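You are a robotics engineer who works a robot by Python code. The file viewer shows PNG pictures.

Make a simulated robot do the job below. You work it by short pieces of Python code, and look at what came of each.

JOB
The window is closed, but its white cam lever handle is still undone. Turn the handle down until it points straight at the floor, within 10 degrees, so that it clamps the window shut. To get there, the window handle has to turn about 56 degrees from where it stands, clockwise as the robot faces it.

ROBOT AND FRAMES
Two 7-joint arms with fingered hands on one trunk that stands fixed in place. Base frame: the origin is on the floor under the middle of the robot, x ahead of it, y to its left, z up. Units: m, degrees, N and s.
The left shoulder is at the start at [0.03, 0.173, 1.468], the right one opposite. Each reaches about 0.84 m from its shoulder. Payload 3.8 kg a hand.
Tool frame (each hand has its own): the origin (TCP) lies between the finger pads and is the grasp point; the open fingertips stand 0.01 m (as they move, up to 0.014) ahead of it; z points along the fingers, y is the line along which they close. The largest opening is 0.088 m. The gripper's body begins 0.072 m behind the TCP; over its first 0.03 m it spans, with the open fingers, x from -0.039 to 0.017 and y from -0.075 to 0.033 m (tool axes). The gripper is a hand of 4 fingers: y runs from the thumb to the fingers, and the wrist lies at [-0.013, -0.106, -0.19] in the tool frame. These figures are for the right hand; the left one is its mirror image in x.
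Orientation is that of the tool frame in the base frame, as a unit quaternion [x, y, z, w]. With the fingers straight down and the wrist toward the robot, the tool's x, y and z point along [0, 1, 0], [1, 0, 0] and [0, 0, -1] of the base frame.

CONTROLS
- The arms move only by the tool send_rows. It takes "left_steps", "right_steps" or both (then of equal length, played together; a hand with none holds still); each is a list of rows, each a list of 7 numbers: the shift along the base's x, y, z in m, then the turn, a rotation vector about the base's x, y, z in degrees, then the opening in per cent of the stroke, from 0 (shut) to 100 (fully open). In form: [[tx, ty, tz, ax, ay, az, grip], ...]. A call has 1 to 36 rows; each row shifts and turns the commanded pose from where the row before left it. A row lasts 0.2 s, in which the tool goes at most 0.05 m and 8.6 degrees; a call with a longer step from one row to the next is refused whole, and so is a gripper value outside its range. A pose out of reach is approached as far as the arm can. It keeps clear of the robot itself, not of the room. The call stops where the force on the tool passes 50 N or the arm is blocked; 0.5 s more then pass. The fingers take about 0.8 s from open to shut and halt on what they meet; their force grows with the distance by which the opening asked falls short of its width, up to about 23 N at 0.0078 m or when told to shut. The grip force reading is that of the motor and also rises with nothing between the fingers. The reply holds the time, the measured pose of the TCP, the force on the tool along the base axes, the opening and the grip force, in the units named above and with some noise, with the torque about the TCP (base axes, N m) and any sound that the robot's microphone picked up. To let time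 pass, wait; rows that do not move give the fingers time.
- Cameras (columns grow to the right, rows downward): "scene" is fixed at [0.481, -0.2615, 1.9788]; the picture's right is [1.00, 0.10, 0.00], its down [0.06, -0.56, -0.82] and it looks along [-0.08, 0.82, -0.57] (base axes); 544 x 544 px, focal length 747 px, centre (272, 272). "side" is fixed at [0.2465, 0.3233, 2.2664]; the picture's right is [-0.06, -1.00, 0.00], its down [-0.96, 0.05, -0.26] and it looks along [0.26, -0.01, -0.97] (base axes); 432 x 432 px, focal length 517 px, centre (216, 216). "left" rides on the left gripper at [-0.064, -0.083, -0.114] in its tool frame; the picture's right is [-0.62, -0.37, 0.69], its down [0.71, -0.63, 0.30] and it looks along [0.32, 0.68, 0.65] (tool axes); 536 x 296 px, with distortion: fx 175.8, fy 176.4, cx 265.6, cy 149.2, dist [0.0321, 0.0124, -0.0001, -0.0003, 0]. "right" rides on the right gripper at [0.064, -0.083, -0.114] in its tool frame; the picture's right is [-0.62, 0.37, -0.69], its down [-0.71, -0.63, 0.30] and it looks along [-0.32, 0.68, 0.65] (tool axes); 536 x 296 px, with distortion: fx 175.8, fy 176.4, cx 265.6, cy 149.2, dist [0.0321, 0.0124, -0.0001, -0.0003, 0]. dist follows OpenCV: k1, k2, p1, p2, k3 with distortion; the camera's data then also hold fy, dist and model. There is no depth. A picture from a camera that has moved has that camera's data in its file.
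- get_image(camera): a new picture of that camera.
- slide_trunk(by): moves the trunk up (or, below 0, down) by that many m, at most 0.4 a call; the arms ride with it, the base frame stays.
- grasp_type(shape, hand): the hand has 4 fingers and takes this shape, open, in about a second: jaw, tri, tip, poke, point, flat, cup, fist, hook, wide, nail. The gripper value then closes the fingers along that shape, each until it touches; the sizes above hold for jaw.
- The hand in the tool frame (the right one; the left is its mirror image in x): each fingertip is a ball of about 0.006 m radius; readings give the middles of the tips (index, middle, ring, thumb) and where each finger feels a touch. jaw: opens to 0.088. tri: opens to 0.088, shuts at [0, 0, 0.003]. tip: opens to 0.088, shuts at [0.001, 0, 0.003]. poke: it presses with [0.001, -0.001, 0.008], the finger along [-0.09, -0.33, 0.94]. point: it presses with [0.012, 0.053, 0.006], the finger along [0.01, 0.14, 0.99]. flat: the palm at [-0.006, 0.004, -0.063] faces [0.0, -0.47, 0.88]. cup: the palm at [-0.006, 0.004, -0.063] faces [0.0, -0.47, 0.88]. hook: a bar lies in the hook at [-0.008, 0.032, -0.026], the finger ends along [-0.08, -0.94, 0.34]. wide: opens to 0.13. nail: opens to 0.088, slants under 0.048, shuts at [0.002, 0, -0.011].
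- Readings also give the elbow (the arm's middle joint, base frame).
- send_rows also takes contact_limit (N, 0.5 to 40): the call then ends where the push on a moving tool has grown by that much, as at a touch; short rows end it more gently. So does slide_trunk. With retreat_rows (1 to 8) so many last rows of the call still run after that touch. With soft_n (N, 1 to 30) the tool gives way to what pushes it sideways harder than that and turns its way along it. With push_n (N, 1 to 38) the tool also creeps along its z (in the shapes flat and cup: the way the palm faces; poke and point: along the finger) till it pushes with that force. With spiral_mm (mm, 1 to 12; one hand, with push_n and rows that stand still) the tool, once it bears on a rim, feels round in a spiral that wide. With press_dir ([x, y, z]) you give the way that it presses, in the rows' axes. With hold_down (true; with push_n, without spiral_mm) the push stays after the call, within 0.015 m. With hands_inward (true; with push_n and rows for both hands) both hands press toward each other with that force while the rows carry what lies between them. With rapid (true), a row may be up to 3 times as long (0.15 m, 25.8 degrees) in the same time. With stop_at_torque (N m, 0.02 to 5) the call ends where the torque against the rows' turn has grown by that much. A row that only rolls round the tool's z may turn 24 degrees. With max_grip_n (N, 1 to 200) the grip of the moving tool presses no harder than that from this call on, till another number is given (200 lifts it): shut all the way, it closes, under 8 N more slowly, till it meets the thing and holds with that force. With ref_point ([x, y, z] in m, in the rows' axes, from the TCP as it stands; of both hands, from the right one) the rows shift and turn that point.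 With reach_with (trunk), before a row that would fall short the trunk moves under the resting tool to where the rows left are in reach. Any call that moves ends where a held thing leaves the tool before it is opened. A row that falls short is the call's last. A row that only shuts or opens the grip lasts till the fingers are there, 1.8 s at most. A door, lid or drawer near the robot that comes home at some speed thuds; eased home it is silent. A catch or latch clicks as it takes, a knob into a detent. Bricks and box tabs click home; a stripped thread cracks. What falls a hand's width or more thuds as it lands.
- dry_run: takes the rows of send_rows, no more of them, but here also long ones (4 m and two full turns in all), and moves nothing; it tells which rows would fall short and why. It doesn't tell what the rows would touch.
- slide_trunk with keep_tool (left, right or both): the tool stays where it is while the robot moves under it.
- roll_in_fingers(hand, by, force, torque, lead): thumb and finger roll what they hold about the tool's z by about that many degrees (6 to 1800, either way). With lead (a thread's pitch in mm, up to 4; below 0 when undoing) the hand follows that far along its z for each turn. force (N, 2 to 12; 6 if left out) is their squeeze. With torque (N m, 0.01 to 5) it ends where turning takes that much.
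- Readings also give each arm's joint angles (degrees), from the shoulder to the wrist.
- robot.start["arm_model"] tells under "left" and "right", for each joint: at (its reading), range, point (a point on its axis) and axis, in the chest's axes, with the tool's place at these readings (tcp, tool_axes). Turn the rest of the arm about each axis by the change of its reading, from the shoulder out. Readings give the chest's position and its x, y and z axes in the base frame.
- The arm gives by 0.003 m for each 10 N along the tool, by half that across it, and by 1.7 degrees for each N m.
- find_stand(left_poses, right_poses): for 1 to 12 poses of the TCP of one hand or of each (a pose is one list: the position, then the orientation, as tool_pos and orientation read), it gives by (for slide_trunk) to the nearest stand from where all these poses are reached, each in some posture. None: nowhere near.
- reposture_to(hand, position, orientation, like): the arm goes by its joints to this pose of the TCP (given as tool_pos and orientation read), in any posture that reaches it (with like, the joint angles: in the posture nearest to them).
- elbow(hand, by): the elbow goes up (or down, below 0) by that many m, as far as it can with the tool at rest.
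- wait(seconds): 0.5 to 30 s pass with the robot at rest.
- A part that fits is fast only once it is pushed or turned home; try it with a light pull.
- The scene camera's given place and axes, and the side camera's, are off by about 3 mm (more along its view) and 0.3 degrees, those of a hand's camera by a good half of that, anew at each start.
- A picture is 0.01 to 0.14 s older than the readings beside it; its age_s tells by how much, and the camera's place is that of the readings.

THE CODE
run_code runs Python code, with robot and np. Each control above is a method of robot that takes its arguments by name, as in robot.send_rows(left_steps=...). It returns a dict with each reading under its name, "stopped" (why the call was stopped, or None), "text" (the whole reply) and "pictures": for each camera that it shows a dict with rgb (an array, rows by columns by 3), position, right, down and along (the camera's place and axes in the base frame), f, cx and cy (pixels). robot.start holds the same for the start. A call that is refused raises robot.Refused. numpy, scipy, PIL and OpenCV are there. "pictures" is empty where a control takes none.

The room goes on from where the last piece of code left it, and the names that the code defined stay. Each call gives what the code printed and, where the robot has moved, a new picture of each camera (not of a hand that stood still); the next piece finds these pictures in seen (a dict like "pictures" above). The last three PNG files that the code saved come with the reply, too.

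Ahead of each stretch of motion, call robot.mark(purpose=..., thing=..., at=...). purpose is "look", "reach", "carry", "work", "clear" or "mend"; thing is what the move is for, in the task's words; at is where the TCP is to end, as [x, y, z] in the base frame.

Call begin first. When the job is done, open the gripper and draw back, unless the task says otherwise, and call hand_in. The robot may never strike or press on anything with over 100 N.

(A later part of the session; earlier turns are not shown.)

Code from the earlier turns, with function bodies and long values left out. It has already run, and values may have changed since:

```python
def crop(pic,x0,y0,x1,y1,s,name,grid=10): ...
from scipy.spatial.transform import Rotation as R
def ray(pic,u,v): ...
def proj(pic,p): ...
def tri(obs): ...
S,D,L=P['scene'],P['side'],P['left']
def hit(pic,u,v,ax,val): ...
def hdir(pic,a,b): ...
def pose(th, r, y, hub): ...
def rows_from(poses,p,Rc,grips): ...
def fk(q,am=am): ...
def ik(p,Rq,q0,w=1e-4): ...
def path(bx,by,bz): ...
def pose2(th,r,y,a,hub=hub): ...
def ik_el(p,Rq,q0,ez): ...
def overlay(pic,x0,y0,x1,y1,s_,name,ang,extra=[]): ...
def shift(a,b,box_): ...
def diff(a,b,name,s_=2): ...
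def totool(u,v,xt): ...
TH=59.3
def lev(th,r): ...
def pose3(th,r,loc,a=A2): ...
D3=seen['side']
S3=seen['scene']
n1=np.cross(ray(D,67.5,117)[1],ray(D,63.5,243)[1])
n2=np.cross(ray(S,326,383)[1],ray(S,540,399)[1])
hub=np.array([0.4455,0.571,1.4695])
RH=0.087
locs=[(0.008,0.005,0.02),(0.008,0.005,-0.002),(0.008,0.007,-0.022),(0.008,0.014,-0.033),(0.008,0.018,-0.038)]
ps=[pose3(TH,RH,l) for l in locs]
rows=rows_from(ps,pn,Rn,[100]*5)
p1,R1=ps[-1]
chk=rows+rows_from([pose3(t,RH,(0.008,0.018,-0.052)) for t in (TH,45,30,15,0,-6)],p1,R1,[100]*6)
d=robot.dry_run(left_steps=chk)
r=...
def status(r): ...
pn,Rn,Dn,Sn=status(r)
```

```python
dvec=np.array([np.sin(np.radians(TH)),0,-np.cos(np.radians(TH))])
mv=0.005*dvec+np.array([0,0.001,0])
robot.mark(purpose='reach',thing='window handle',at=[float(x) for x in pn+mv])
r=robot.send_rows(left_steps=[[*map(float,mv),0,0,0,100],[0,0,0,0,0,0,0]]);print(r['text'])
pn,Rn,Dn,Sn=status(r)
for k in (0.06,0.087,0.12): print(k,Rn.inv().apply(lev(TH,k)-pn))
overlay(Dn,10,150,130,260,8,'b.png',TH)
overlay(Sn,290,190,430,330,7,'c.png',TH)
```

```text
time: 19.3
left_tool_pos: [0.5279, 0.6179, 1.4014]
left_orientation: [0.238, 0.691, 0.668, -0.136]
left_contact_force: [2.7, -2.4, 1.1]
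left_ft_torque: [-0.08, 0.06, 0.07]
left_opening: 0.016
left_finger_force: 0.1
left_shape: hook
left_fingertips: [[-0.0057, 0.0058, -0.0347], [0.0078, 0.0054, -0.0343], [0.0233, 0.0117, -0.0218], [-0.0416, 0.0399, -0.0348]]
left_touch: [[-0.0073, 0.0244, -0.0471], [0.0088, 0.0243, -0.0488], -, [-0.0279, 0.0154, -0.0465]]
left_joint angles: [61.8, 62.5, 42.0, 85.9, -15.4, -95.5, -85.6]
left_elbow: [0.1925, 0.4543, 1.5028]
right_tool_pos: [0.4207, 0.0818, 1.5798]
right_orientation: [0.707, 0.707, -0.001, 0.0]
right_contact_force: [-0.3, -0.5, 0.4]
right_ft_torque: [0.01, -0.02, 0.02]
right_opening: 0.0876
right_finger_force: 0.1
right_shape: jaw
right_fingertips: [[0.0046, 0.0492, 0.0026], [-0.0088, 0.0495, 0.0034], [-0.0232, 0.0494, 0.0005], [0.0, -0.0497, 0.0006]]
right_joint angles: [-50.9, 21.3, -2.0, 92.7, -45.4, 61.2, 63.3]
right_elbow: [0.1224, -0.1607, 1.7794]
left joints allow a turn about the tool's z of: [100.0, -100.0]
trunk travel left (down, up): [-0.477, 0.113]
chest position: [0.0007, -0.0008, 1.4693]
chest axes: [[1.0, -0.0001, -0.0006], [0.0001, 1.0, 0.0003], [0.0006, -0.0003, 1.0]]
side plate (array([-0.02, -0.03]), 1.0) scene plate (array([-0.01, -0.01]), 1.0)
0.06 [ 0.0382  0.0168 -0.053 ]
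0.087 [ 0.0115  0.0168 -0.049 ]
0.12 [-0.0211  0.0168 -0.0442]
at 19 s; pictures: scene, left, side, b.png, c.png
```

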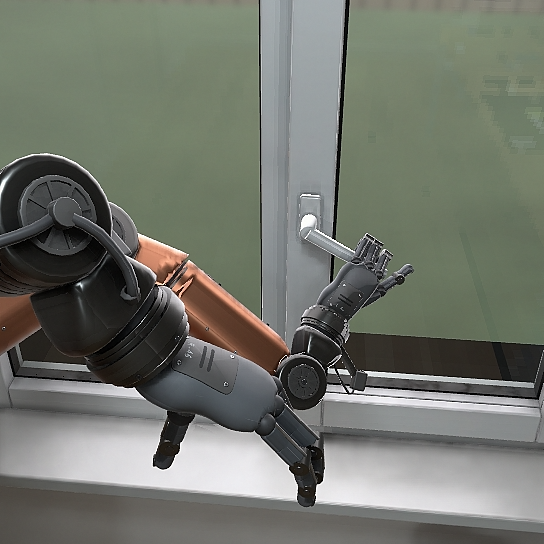

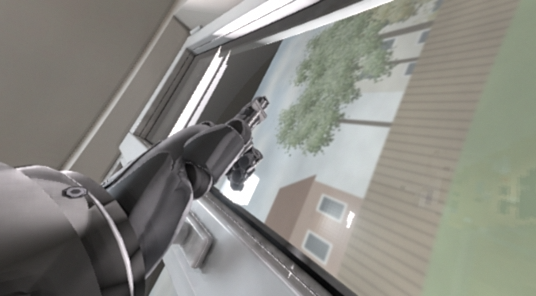

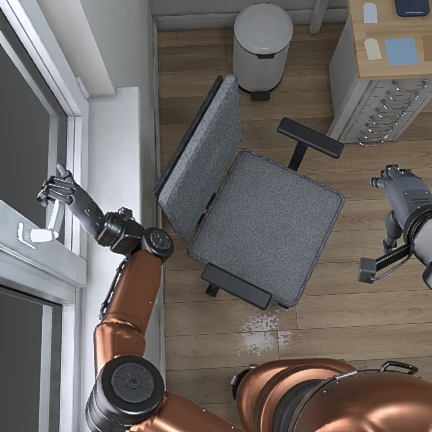

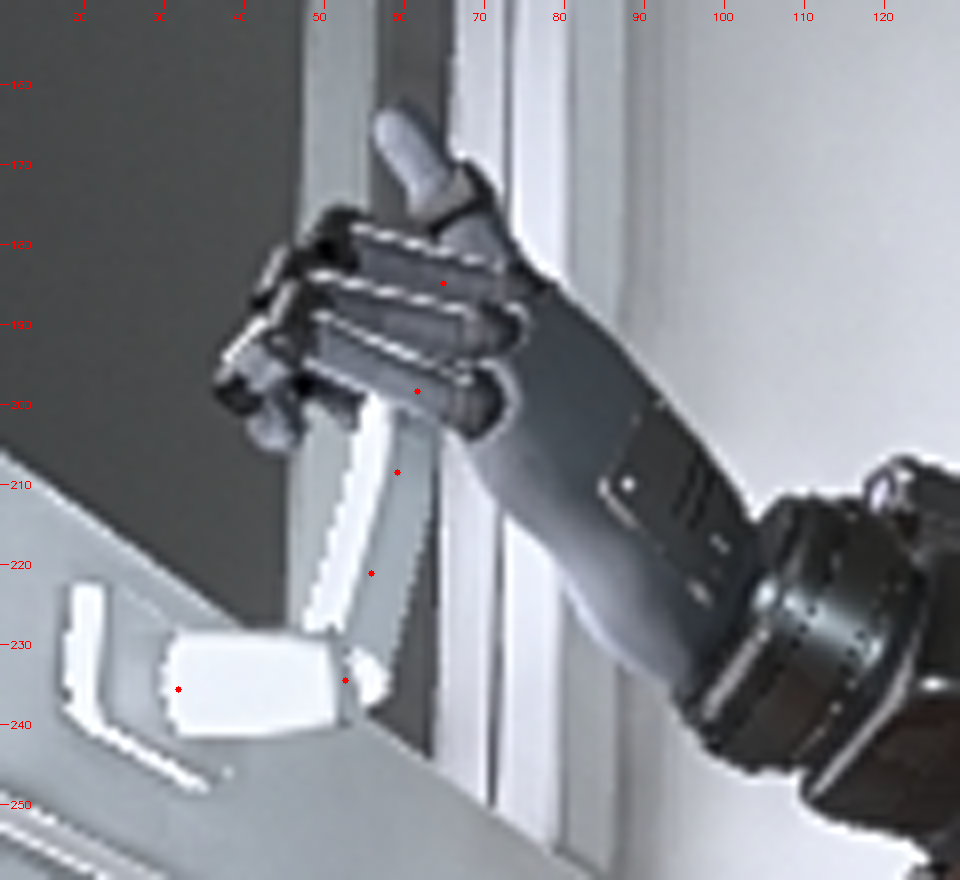

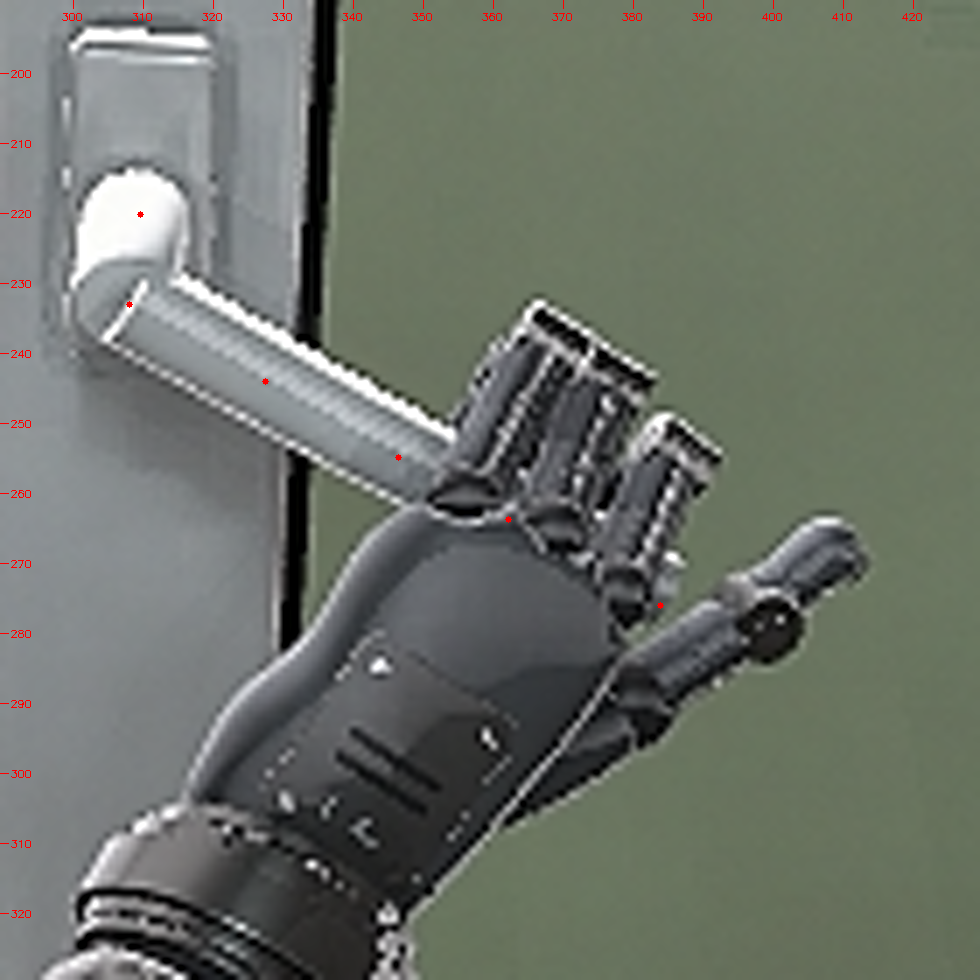

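```python
pS,RS=pn.copy(),Rn.copy()
nvec=np.array([np.cos(np.radians(TH)),0,np.sin(np.radians(TH))])
def turnpose(phi,off,push):
    Ry=R.from_rotvec([0,phi,0],degrees=True)
    return hub+Ry.apply(pS-off*nvec-hub)+np.array([0,push,0]),Ry*RS
plan=[(0,0.002,0.002),(0,0.007,0.003),(1,0.012,0.003)]+[(a,0.012,0.003) for a in (5,10,15,20,25,30,35,40,45,49,52)]
ps=[turnpose(*x) for x in plan]
rows=rows_from(ps,pS,RS,[0]*len(ps))
d=robot.dry_run(left_steps=rows);print(d['text'])
if 'every row is in reach' in d['text']:
    robot.mark(purpose='work',thing='window handle',at=[float(x) for x in ps[-1][0]])
    r=robot.send_rows(left_steps=rows,contact_limit=40);print(r['text']);print(ps[-1][0])
    pn,Rn,Dn,Sn=status(r)
    print('turned',(Rn*RS.inv()).as_rotvec(degrees=True))
    overlay(Sn,260,190,430,340,6,'c.png',0)
```

```text
Traceback (most recent call last):
  File "code24", line 2, in <module>
    pS,RS=pn.copy(),Rn.copy()
                    ^^^^^^^
AttributeError: 'scipy.spatial.transform._rotation.Rotation' object has no attribute 'copy'
at 19 s; pictures: none, as the robot has not moved
```

```python
pS,RS=pn.copy(),Rn
nvec=np.array([np.cos(np.radians(TH)),0,np.sin(np.radians(TH))])
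def turnpose(phi,off,push):
    Ry=R.from_rotvec([0,phi,0],degrees=True)
    return hub+Ry.apply(pS-off*nvec-hub)+np.array([0,push,0]),Ry*RS
plan=[(0,0.002,0.002),(0,0.007,0.003),(1,0.012,0.003)]+[(a,0.012,0.003) for a in (5,10,15,20,25,30,35,40,45,49,52)]
ps=[turnpose(*x) for x in plan]
rows=rows_from(ps,pS,RS,[0]*len(ps))
d=robot.dry_run(left_steps=rows);print(d['text'])
if 'every row is in reach' in d['text']:
    robot.mark(purpose='work',thing='window handle',at=[float(x) for x in ps[-1][0]])
    r=robot.send_rows(left_steps=rows,contact_limit=40);print(r['text']);print(ps[-1][0])
    pn,Rn,Dn,Sn=status(r)
    print('turned',(Rn*RS.inv()).as_rotvec(degrees=True))
    overlay(Sn,260,190,430,340,6,'c.png',0)
```

```text
every row is in reach
left fingertips at the last pose, as now bent (base frame): [[0.435, 0.587, 1.36], [0.432, 0.59, 1.373], [0.437, 0.604, 1.387], [0.473, 0.582, 1.329]]
time: 24.3
left_tool_pos: [0.4452, 0.6149, 1.3629]
left_orientation: [0.5, 0.569, 0.488, -0.434]
left_contact_force: [30.5, -0.9, 1.8]
left_ft_torque: [-0.12, 0.32, 1.31]
left_opening: 0.0064
left_finger_force: 22.7
left_shape: hook
left_fingertips: [[-0.006, 0.0068, -0.0384], [0.0081, 0.0054, -0.0417], [0.0231, 0.0048, -0.0422], [-0.043, 0.0407, -0.036]]
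left_touch: [[-0.0089, 0.026, -0.0456], [0.0084, 0.0255, -0.0481], [0.0248, 0.0239, -0.0521], [-0.0277, 0.0178, -0.0467]]
left_joint angles: [67.8, 39.5, 33.5, 112.6, 6.0, -74.1, -115.6]
left_elbow: [0.1355, 0.4442, 1.6134]
right_tool_pos: [0.4279, 0.0813, 1.5772]
right_orientation: [0.707, 0.707, -0.002, -0.002]
right_contact_force: [0.4, -0.7, 0.8]
right_ft_torque: [0.01, 0.01, 0.0]
right_opening: 0.0876
right_finger_force: 0.0
right_shape: jaw
right_fingertips: [[0.0046, 0.0492, 0.0026], [-0.0088, 0.0495, 0.0034], [-0.0232, 0.0494, 0.0005], [0.0, -0.0497, 0.0006]]
right_joint angles: [-50.9, 21.3, -2.0, 92.7, -45.3, 61.3, 63.3]
right_elbow: [0.1224, -0.1607, 1.7794]
left joints allow a turn about the tool's z of: [50.0, -360.0]
trunk travel left (down, up): [-0.477, 0.113]
chest position: [0.0073, -0.0005, 1.4703]
chest axes: [[1.0, -0.0002, -0.0053], [0.0002, 1.0, 0.0002], [0.0053, -0.0002, 1.0]]
[0.4307 0.6209 1.3611]
side plate (array([-0.06, -0.05]), 0.988) scene plate (array([-0.06, -0.01]), 0.996)
turned [-0.9014 52.2821  1.5987]
at 24 s; pictures: scene, right, left, side, c.png
```

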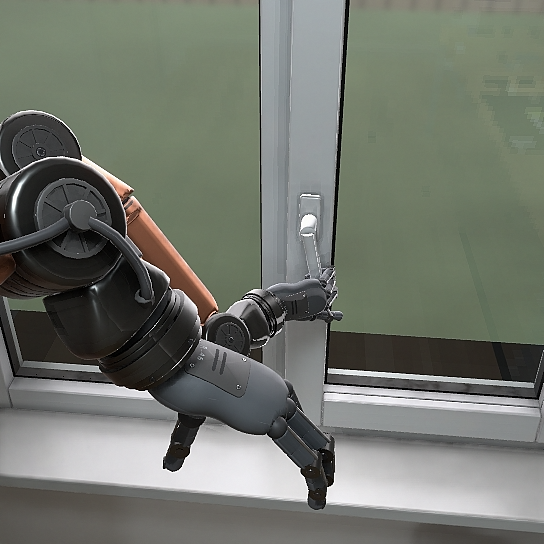

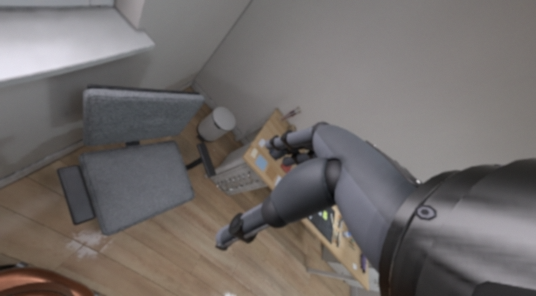

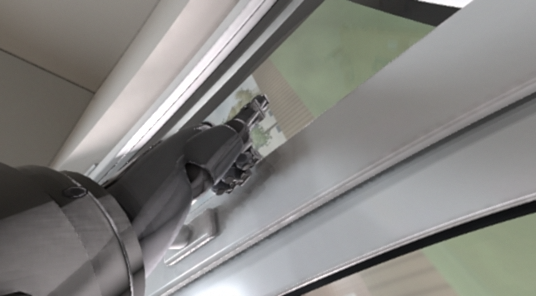

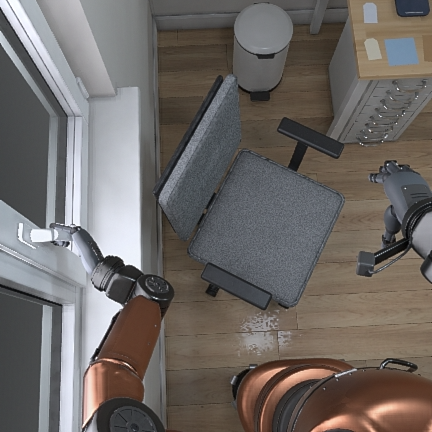

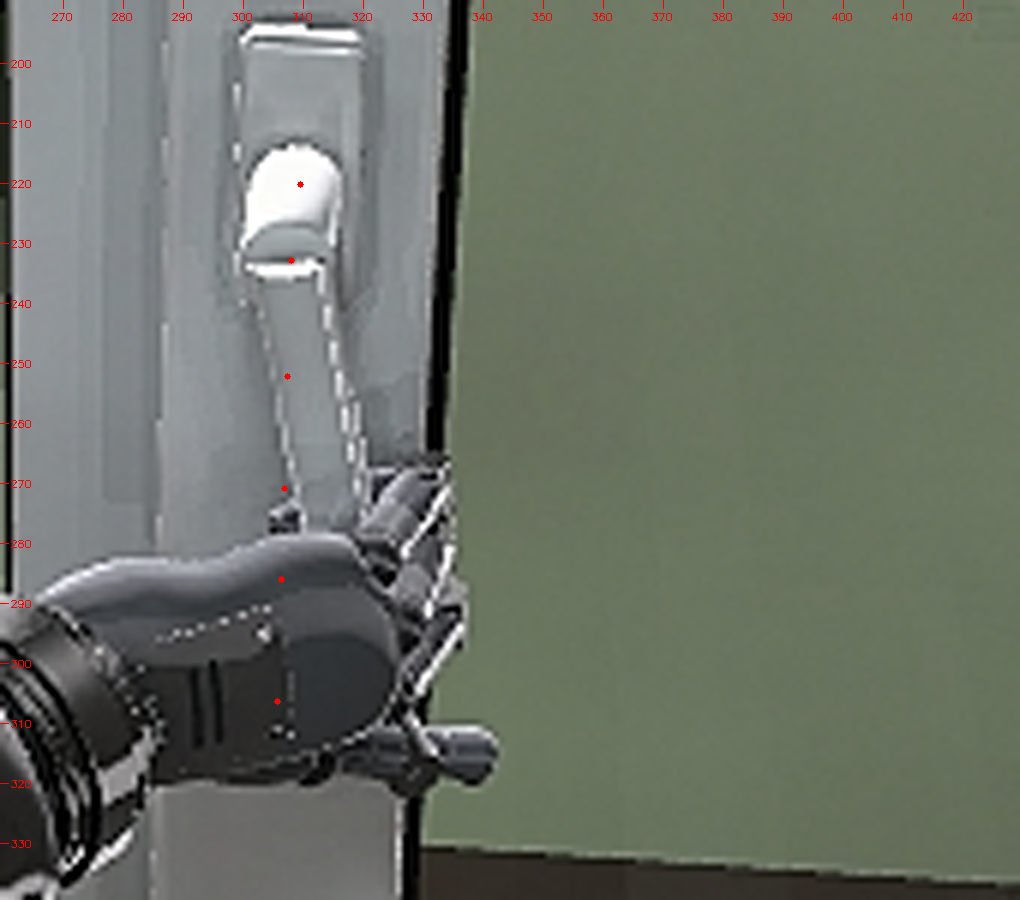

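```python
def ang(pic,a,b,y=0.565):
    p=hit(pic,*a,1,y);q=hit(pic,*b,1,y+0.002);v=q-p;return np.degrees(np.arctan2(v[0],-v[2]))
a1=ang(Sn,(302.3,240),(309,273));a2=ang(Sn,(313.3,237),(319.8,274))
c=pn+Rn.apply([0.008,0.0175,-0.049])-hub;a3=np.degrees(np.arctan2(c[0],-c[2]))
print(a1,a2,a3)
rem=float(np.mean([a1,a2,a3]))
if 5<rem<14:
    ps2=[ps[-1]]+[turnpose(52+rem*f,0.012,0.003) for f in (0.25,0.6,0.87,1.0)]
    rows=rows_from(ps2[1:],*ps2[0],[0]*4)
    robot.mark(purpose='work',thing='window handle',at=[float(x) for x in ps2[-1][0]+[0.014,-0.005,0]])
    r=robot.send_rows(left_steps=rows,contact_limit=12);print(r['text'])
    pn,Rn,Dn,Sn=status(r)
    c=pn+Rn.apply([0.008,0.0175,-0.049])-hub;print(np.degrees(np.arctan2(c[0],-c[2])))
    overlay(Sn,260,190,380,340,7,'c.png',0)
```

```text
10.819401064689371 10.069326056753608 10.372951469925004
time: 25.7
left_tool_pos: [0.4267, 0.6164, 1.3639]
left_orientation: [0.542, 0.528, 0.442, -0.483]
left_contact_force: [31.3, -0.4, -0.2]
left_ft_torque: [0.06, 0.36, 1.23]
left_opening: 0.0064
left_finger_force: 23.4
left_shape: hook
left_fingertips: [[-0.006, 0.0068, -0.0384], [0.0081, 0.0054, -0.0417], [0.0231, 0.0048, -0.0422], [-0.043, 0.0407, -0.036]]
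left_touch: [[-0.009, 0.0267, -0.0465], [0.0075, 0.0249, -0.0471], [0.0243, 0.0246, -0.0517], [-0.0278, 0.0172, -0.0471]]
left_joint angles: [66.9, 34.1, 31.0, 115.8, 11.8, -68.1, -122.4]
left_elbow: [0.1279, 0.4299, 1.6382]
right_tool_pos: [0.4284, 0.0818, 1.577]
right_orientation: [0.707, 0.707, -0.002, -0.002]
right_contact_force: [0.2, -0.2, 0.2]
right_ft_torque: [-0.03, -0.01, 0.02]
right_opening: 0.0876
right_finger_force: 0.2
right_shape: jaw
right_fingertips: [[0.0046, 0.0492, 0.0026], [-0.0088, 0.0495, 0.0034], [-0.0232, 0.0494, 0.0005], [0.0, -0.0497, 0.0006]]
right_joint angles: [-50.9, 21.3, -2.0, 92.7, -45.3, 61.3, 63.3]
right_elbow: [0.1224, -0.1607, 1.7794]
left joints allow a turn about the tool's z of: [40.0, -210.0]
trunk travel left (down, up): [-0.477, 0.113]
chest position: [0.0077, -0.0, 1.4703]
chest axes: [[1.0, -0.0003, -0.0055], [0.0002, 1.0, -0.0002], [0.0055, 0.0002, 1.0]]
side plate (array([-0.11, -0.14]), 0.978) scene plate (array([-0.07, -0.04]), 0.994)
0.3770948953000177
at 26 s; pictures: scene, left, side, c.png
```

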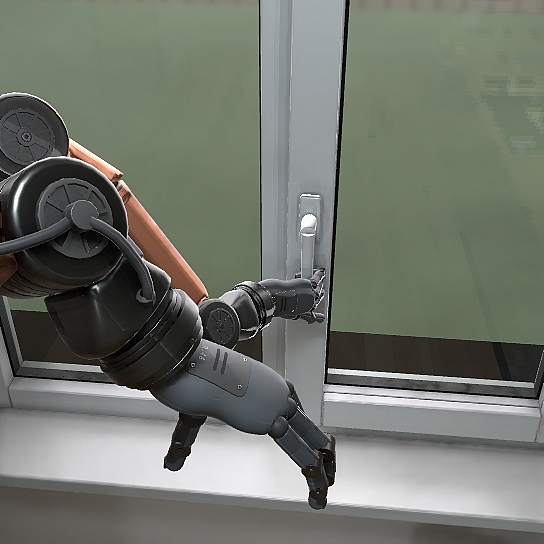

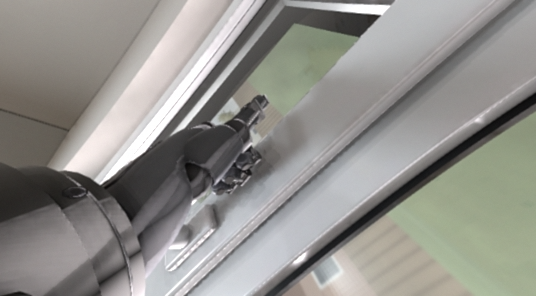

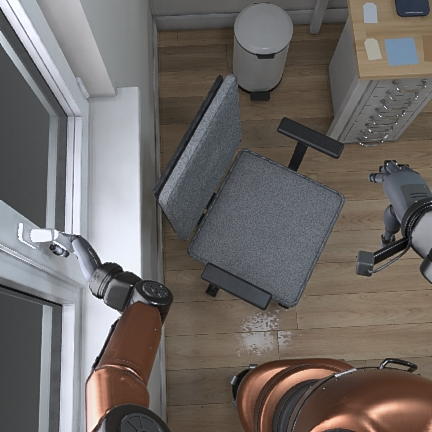

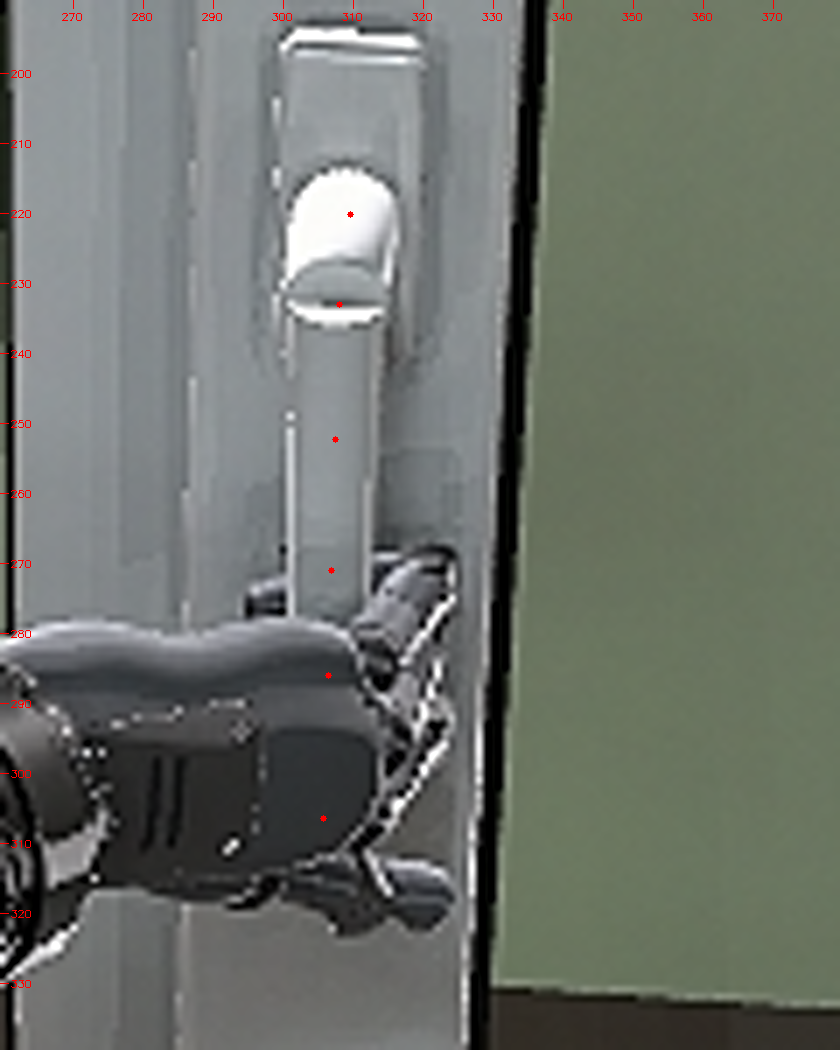

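```python
rowsA=[[0.008,-0.003,0,0,0,0,0],[0.007,-0.002,-0.001,0,0,0,45],[0.002,-0.003,-0.001,0,0,0,45],[0.004,-0.005,-0.001,0,0,0,100],[0.004,-0.005,0,0,0,0,100],[0.004,-0.005,0,0,0,0,100]]
rowsB=[[0.002,-0.012,0,0,0,0,100],[0,-0.025,0,0,0,0,100],[0,-0.035,0,0,0,0,100],[0,-0.03,0,0,0,0,100],[0,-0.012,0,0,0,0,100]]
d=robot.dry_run(left_steps=rowsA+rowsB);print(d['text'])
end=ps2[-1][0]+np.array(rowsA+rowsB)[:,:3].sum(0)
if 'every row is in reach' in d['text']:
    robot.mark(purpose='clear',thing='window handle',at=[float(x) for x in end])
    r=robot.send_rows(left_steps=rowsA);print(r['stopped'],r['left_tool_pos'],r['left_contact_force'],r['left_fingertips'],r.get('left_touch'))
    pn=np.array(r['left_tool_pos']);Rn=R.from_quat(r['left_orientation'])
    loc=Rn.inv().apply(lev(0,0.09)-pn);print(loc)
    if r['stopped'] is None and np.linalg.norm(r['left_contact_force'])<5 and min(f[1] for f in r['left_fingertips'][:3])-loc[1]>0.015:
        r=robot.send_rows(left_steps=rowsB);print(r['text'])
    pn,Rn,Dn,Sn=status(r)
    overlay(Sn,260,190,380,340,7,'c.png',0)
    overlay(Dn,0,190,120,290,7,'b.png',0)
```

```text
every row is in reach
left fingertips at the last pose, as now bent (base frame): [[0.447, 0.447, 1.36], [0.446, 0.445, 1.375], [0.447, 0.447, 1.39], [0.478, 0.444, 1.322]]
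None [0.4376, 0.598, 1.3629] [0.5, 0.4, 0.3] [[-0.0063, 0.0266, -0.0132], [0.008, 0.0303, -0.0094], [0.0238, 0.0268, -0.0134], [-0.0414, 0.0408, -0.0355]] None
[ 0.0129  0.0071 -0.0292]
time: 28.7
left_tool_pos: [0.4415, 0.4855, 1.3629]
left_orientation: [0.548, 0.521, 0.449, -0.476]
left_contact_force: [0.1, 0.5, 0.6]
left_ft_torque: [-0.02, 0.0, -0.04]
left_opening: 0.0402
left_finger_force: 0.0
left_shape: hook
left_fingertips: [[-0.0063, 0.0266, -0.0132], [0.008, 0.0303, -0.0094], [0.0238, 0.0268, -0.0134], [-0.0414, 0.0408, -0.0355]]
left_joint angles: [55.0, 38.3, 36.0, 127.6, 22.3, -88.7, -126.8]
left_elbow: [0.1747, 0.4142, 1.6329]
right_tool_pos: [0.4203, 0.0827, 1.5802]
right_orientation: [0.707, 0.707, 0.0, 0.0]
right_contact_force: [-0.2, 0.0, 0.4]
right_ft_torque: [0.0, 0.01, -0.02]
right_opening: 0.0876
right_finger_force: 0.0
right_shape: jaw
right_fingertips: [[0.0046, 0.0492, 0.0026], [-0.0088, 0.0495, 0.0034], [-0.0232, 0.0494, 0.0005], [0.0, -0.0497, 0.0006]]
right_joint angles: [-50.8, 21.3, -2.0, 92.8, -45.4, 61.2, 63.3]
right_elbow: [0.1224, -0.1607, 1.7794]
left joints allow a turn about the tool's z of: [40.0, -40.0]
trunk travel left (down, up): [-0.477, 0.113]
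chest position: [0.0007, 0.0007, 1.4702]
chest axes: [[1.0, 0.0001, -0.0001], [-0.0001, 1.0, -0.0003], [0.0001, 0.0003, 1.0]]
side plate (array([-0.03, -0.04]), 0.99) scene plate (array([-0.06, -0.05]), 0.996)
at 29 s; pictures: scene, right, left, side, c.png, b.png
```

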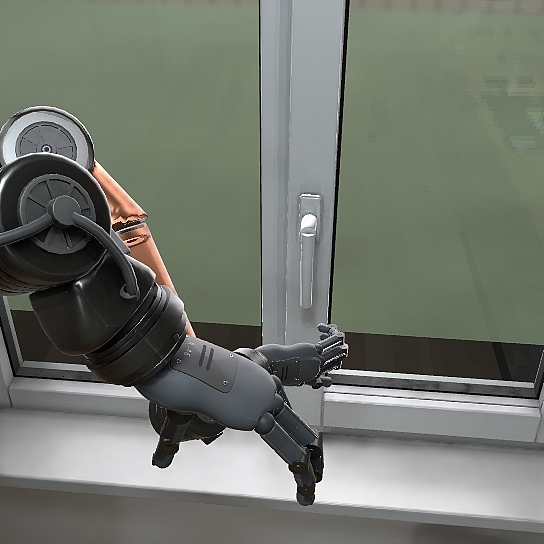

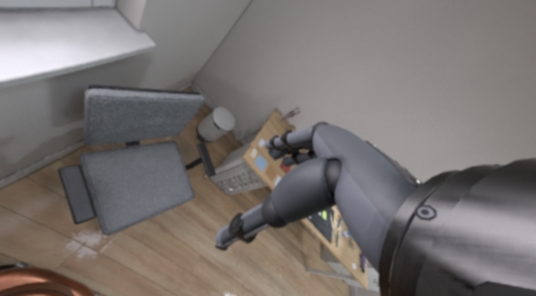

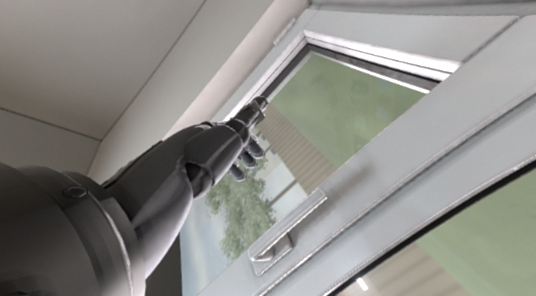

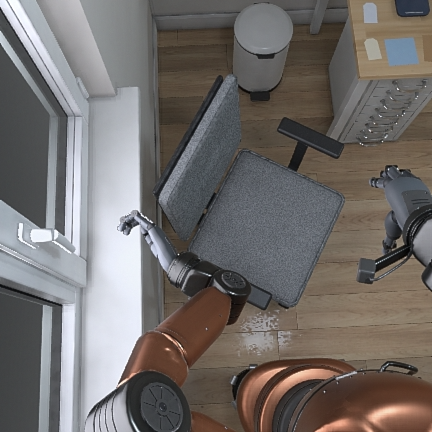

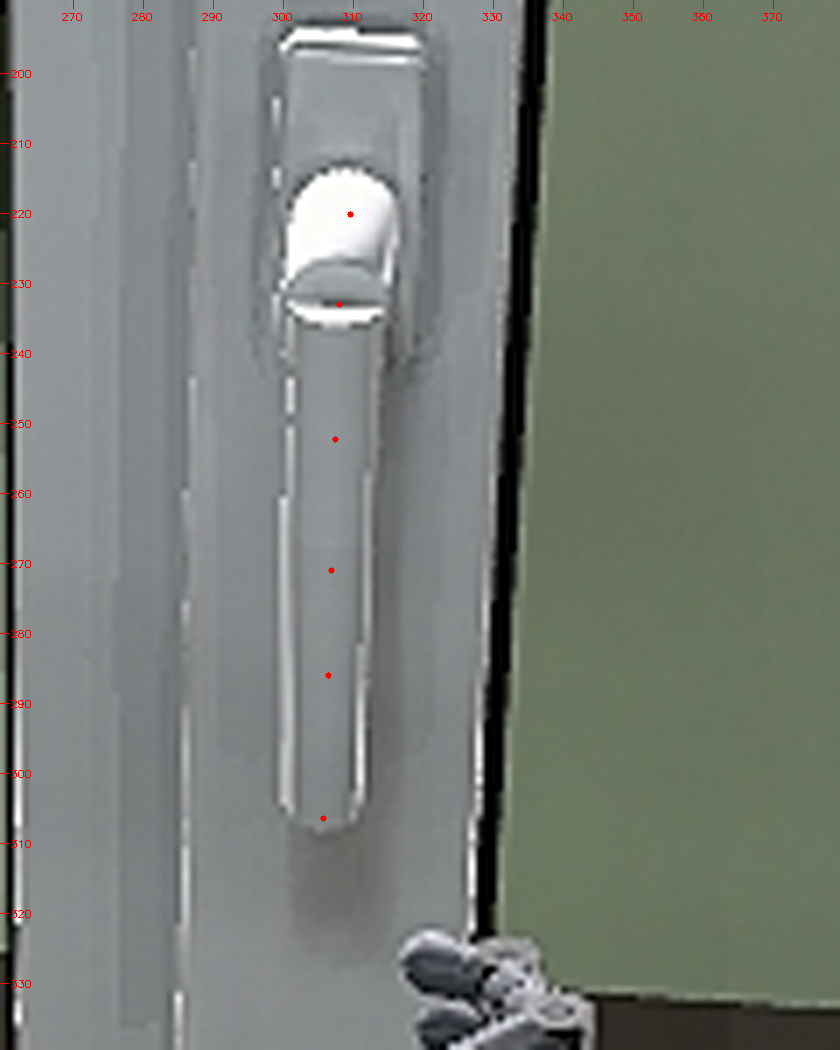

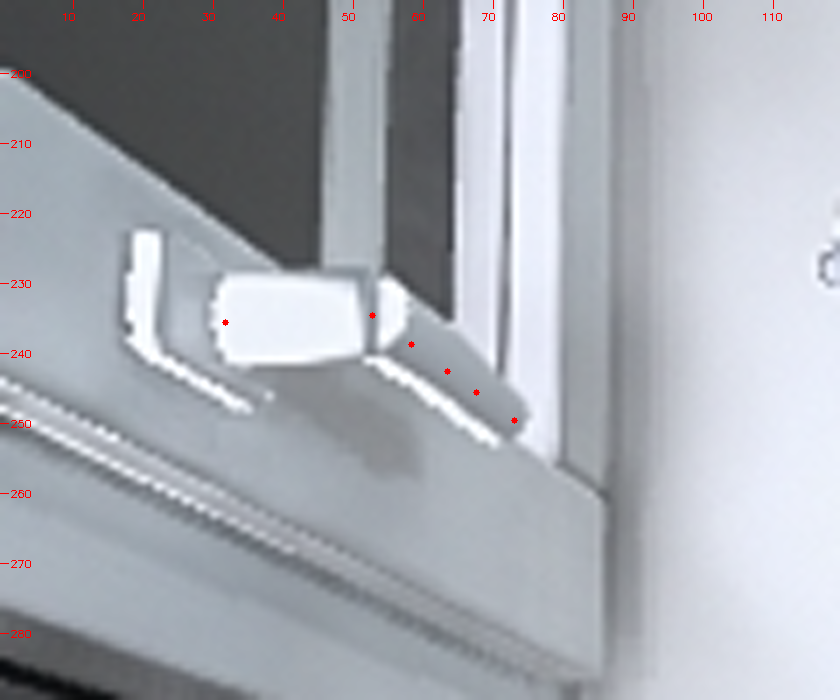

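Request:
hand_in()

```text
Handed in.
```

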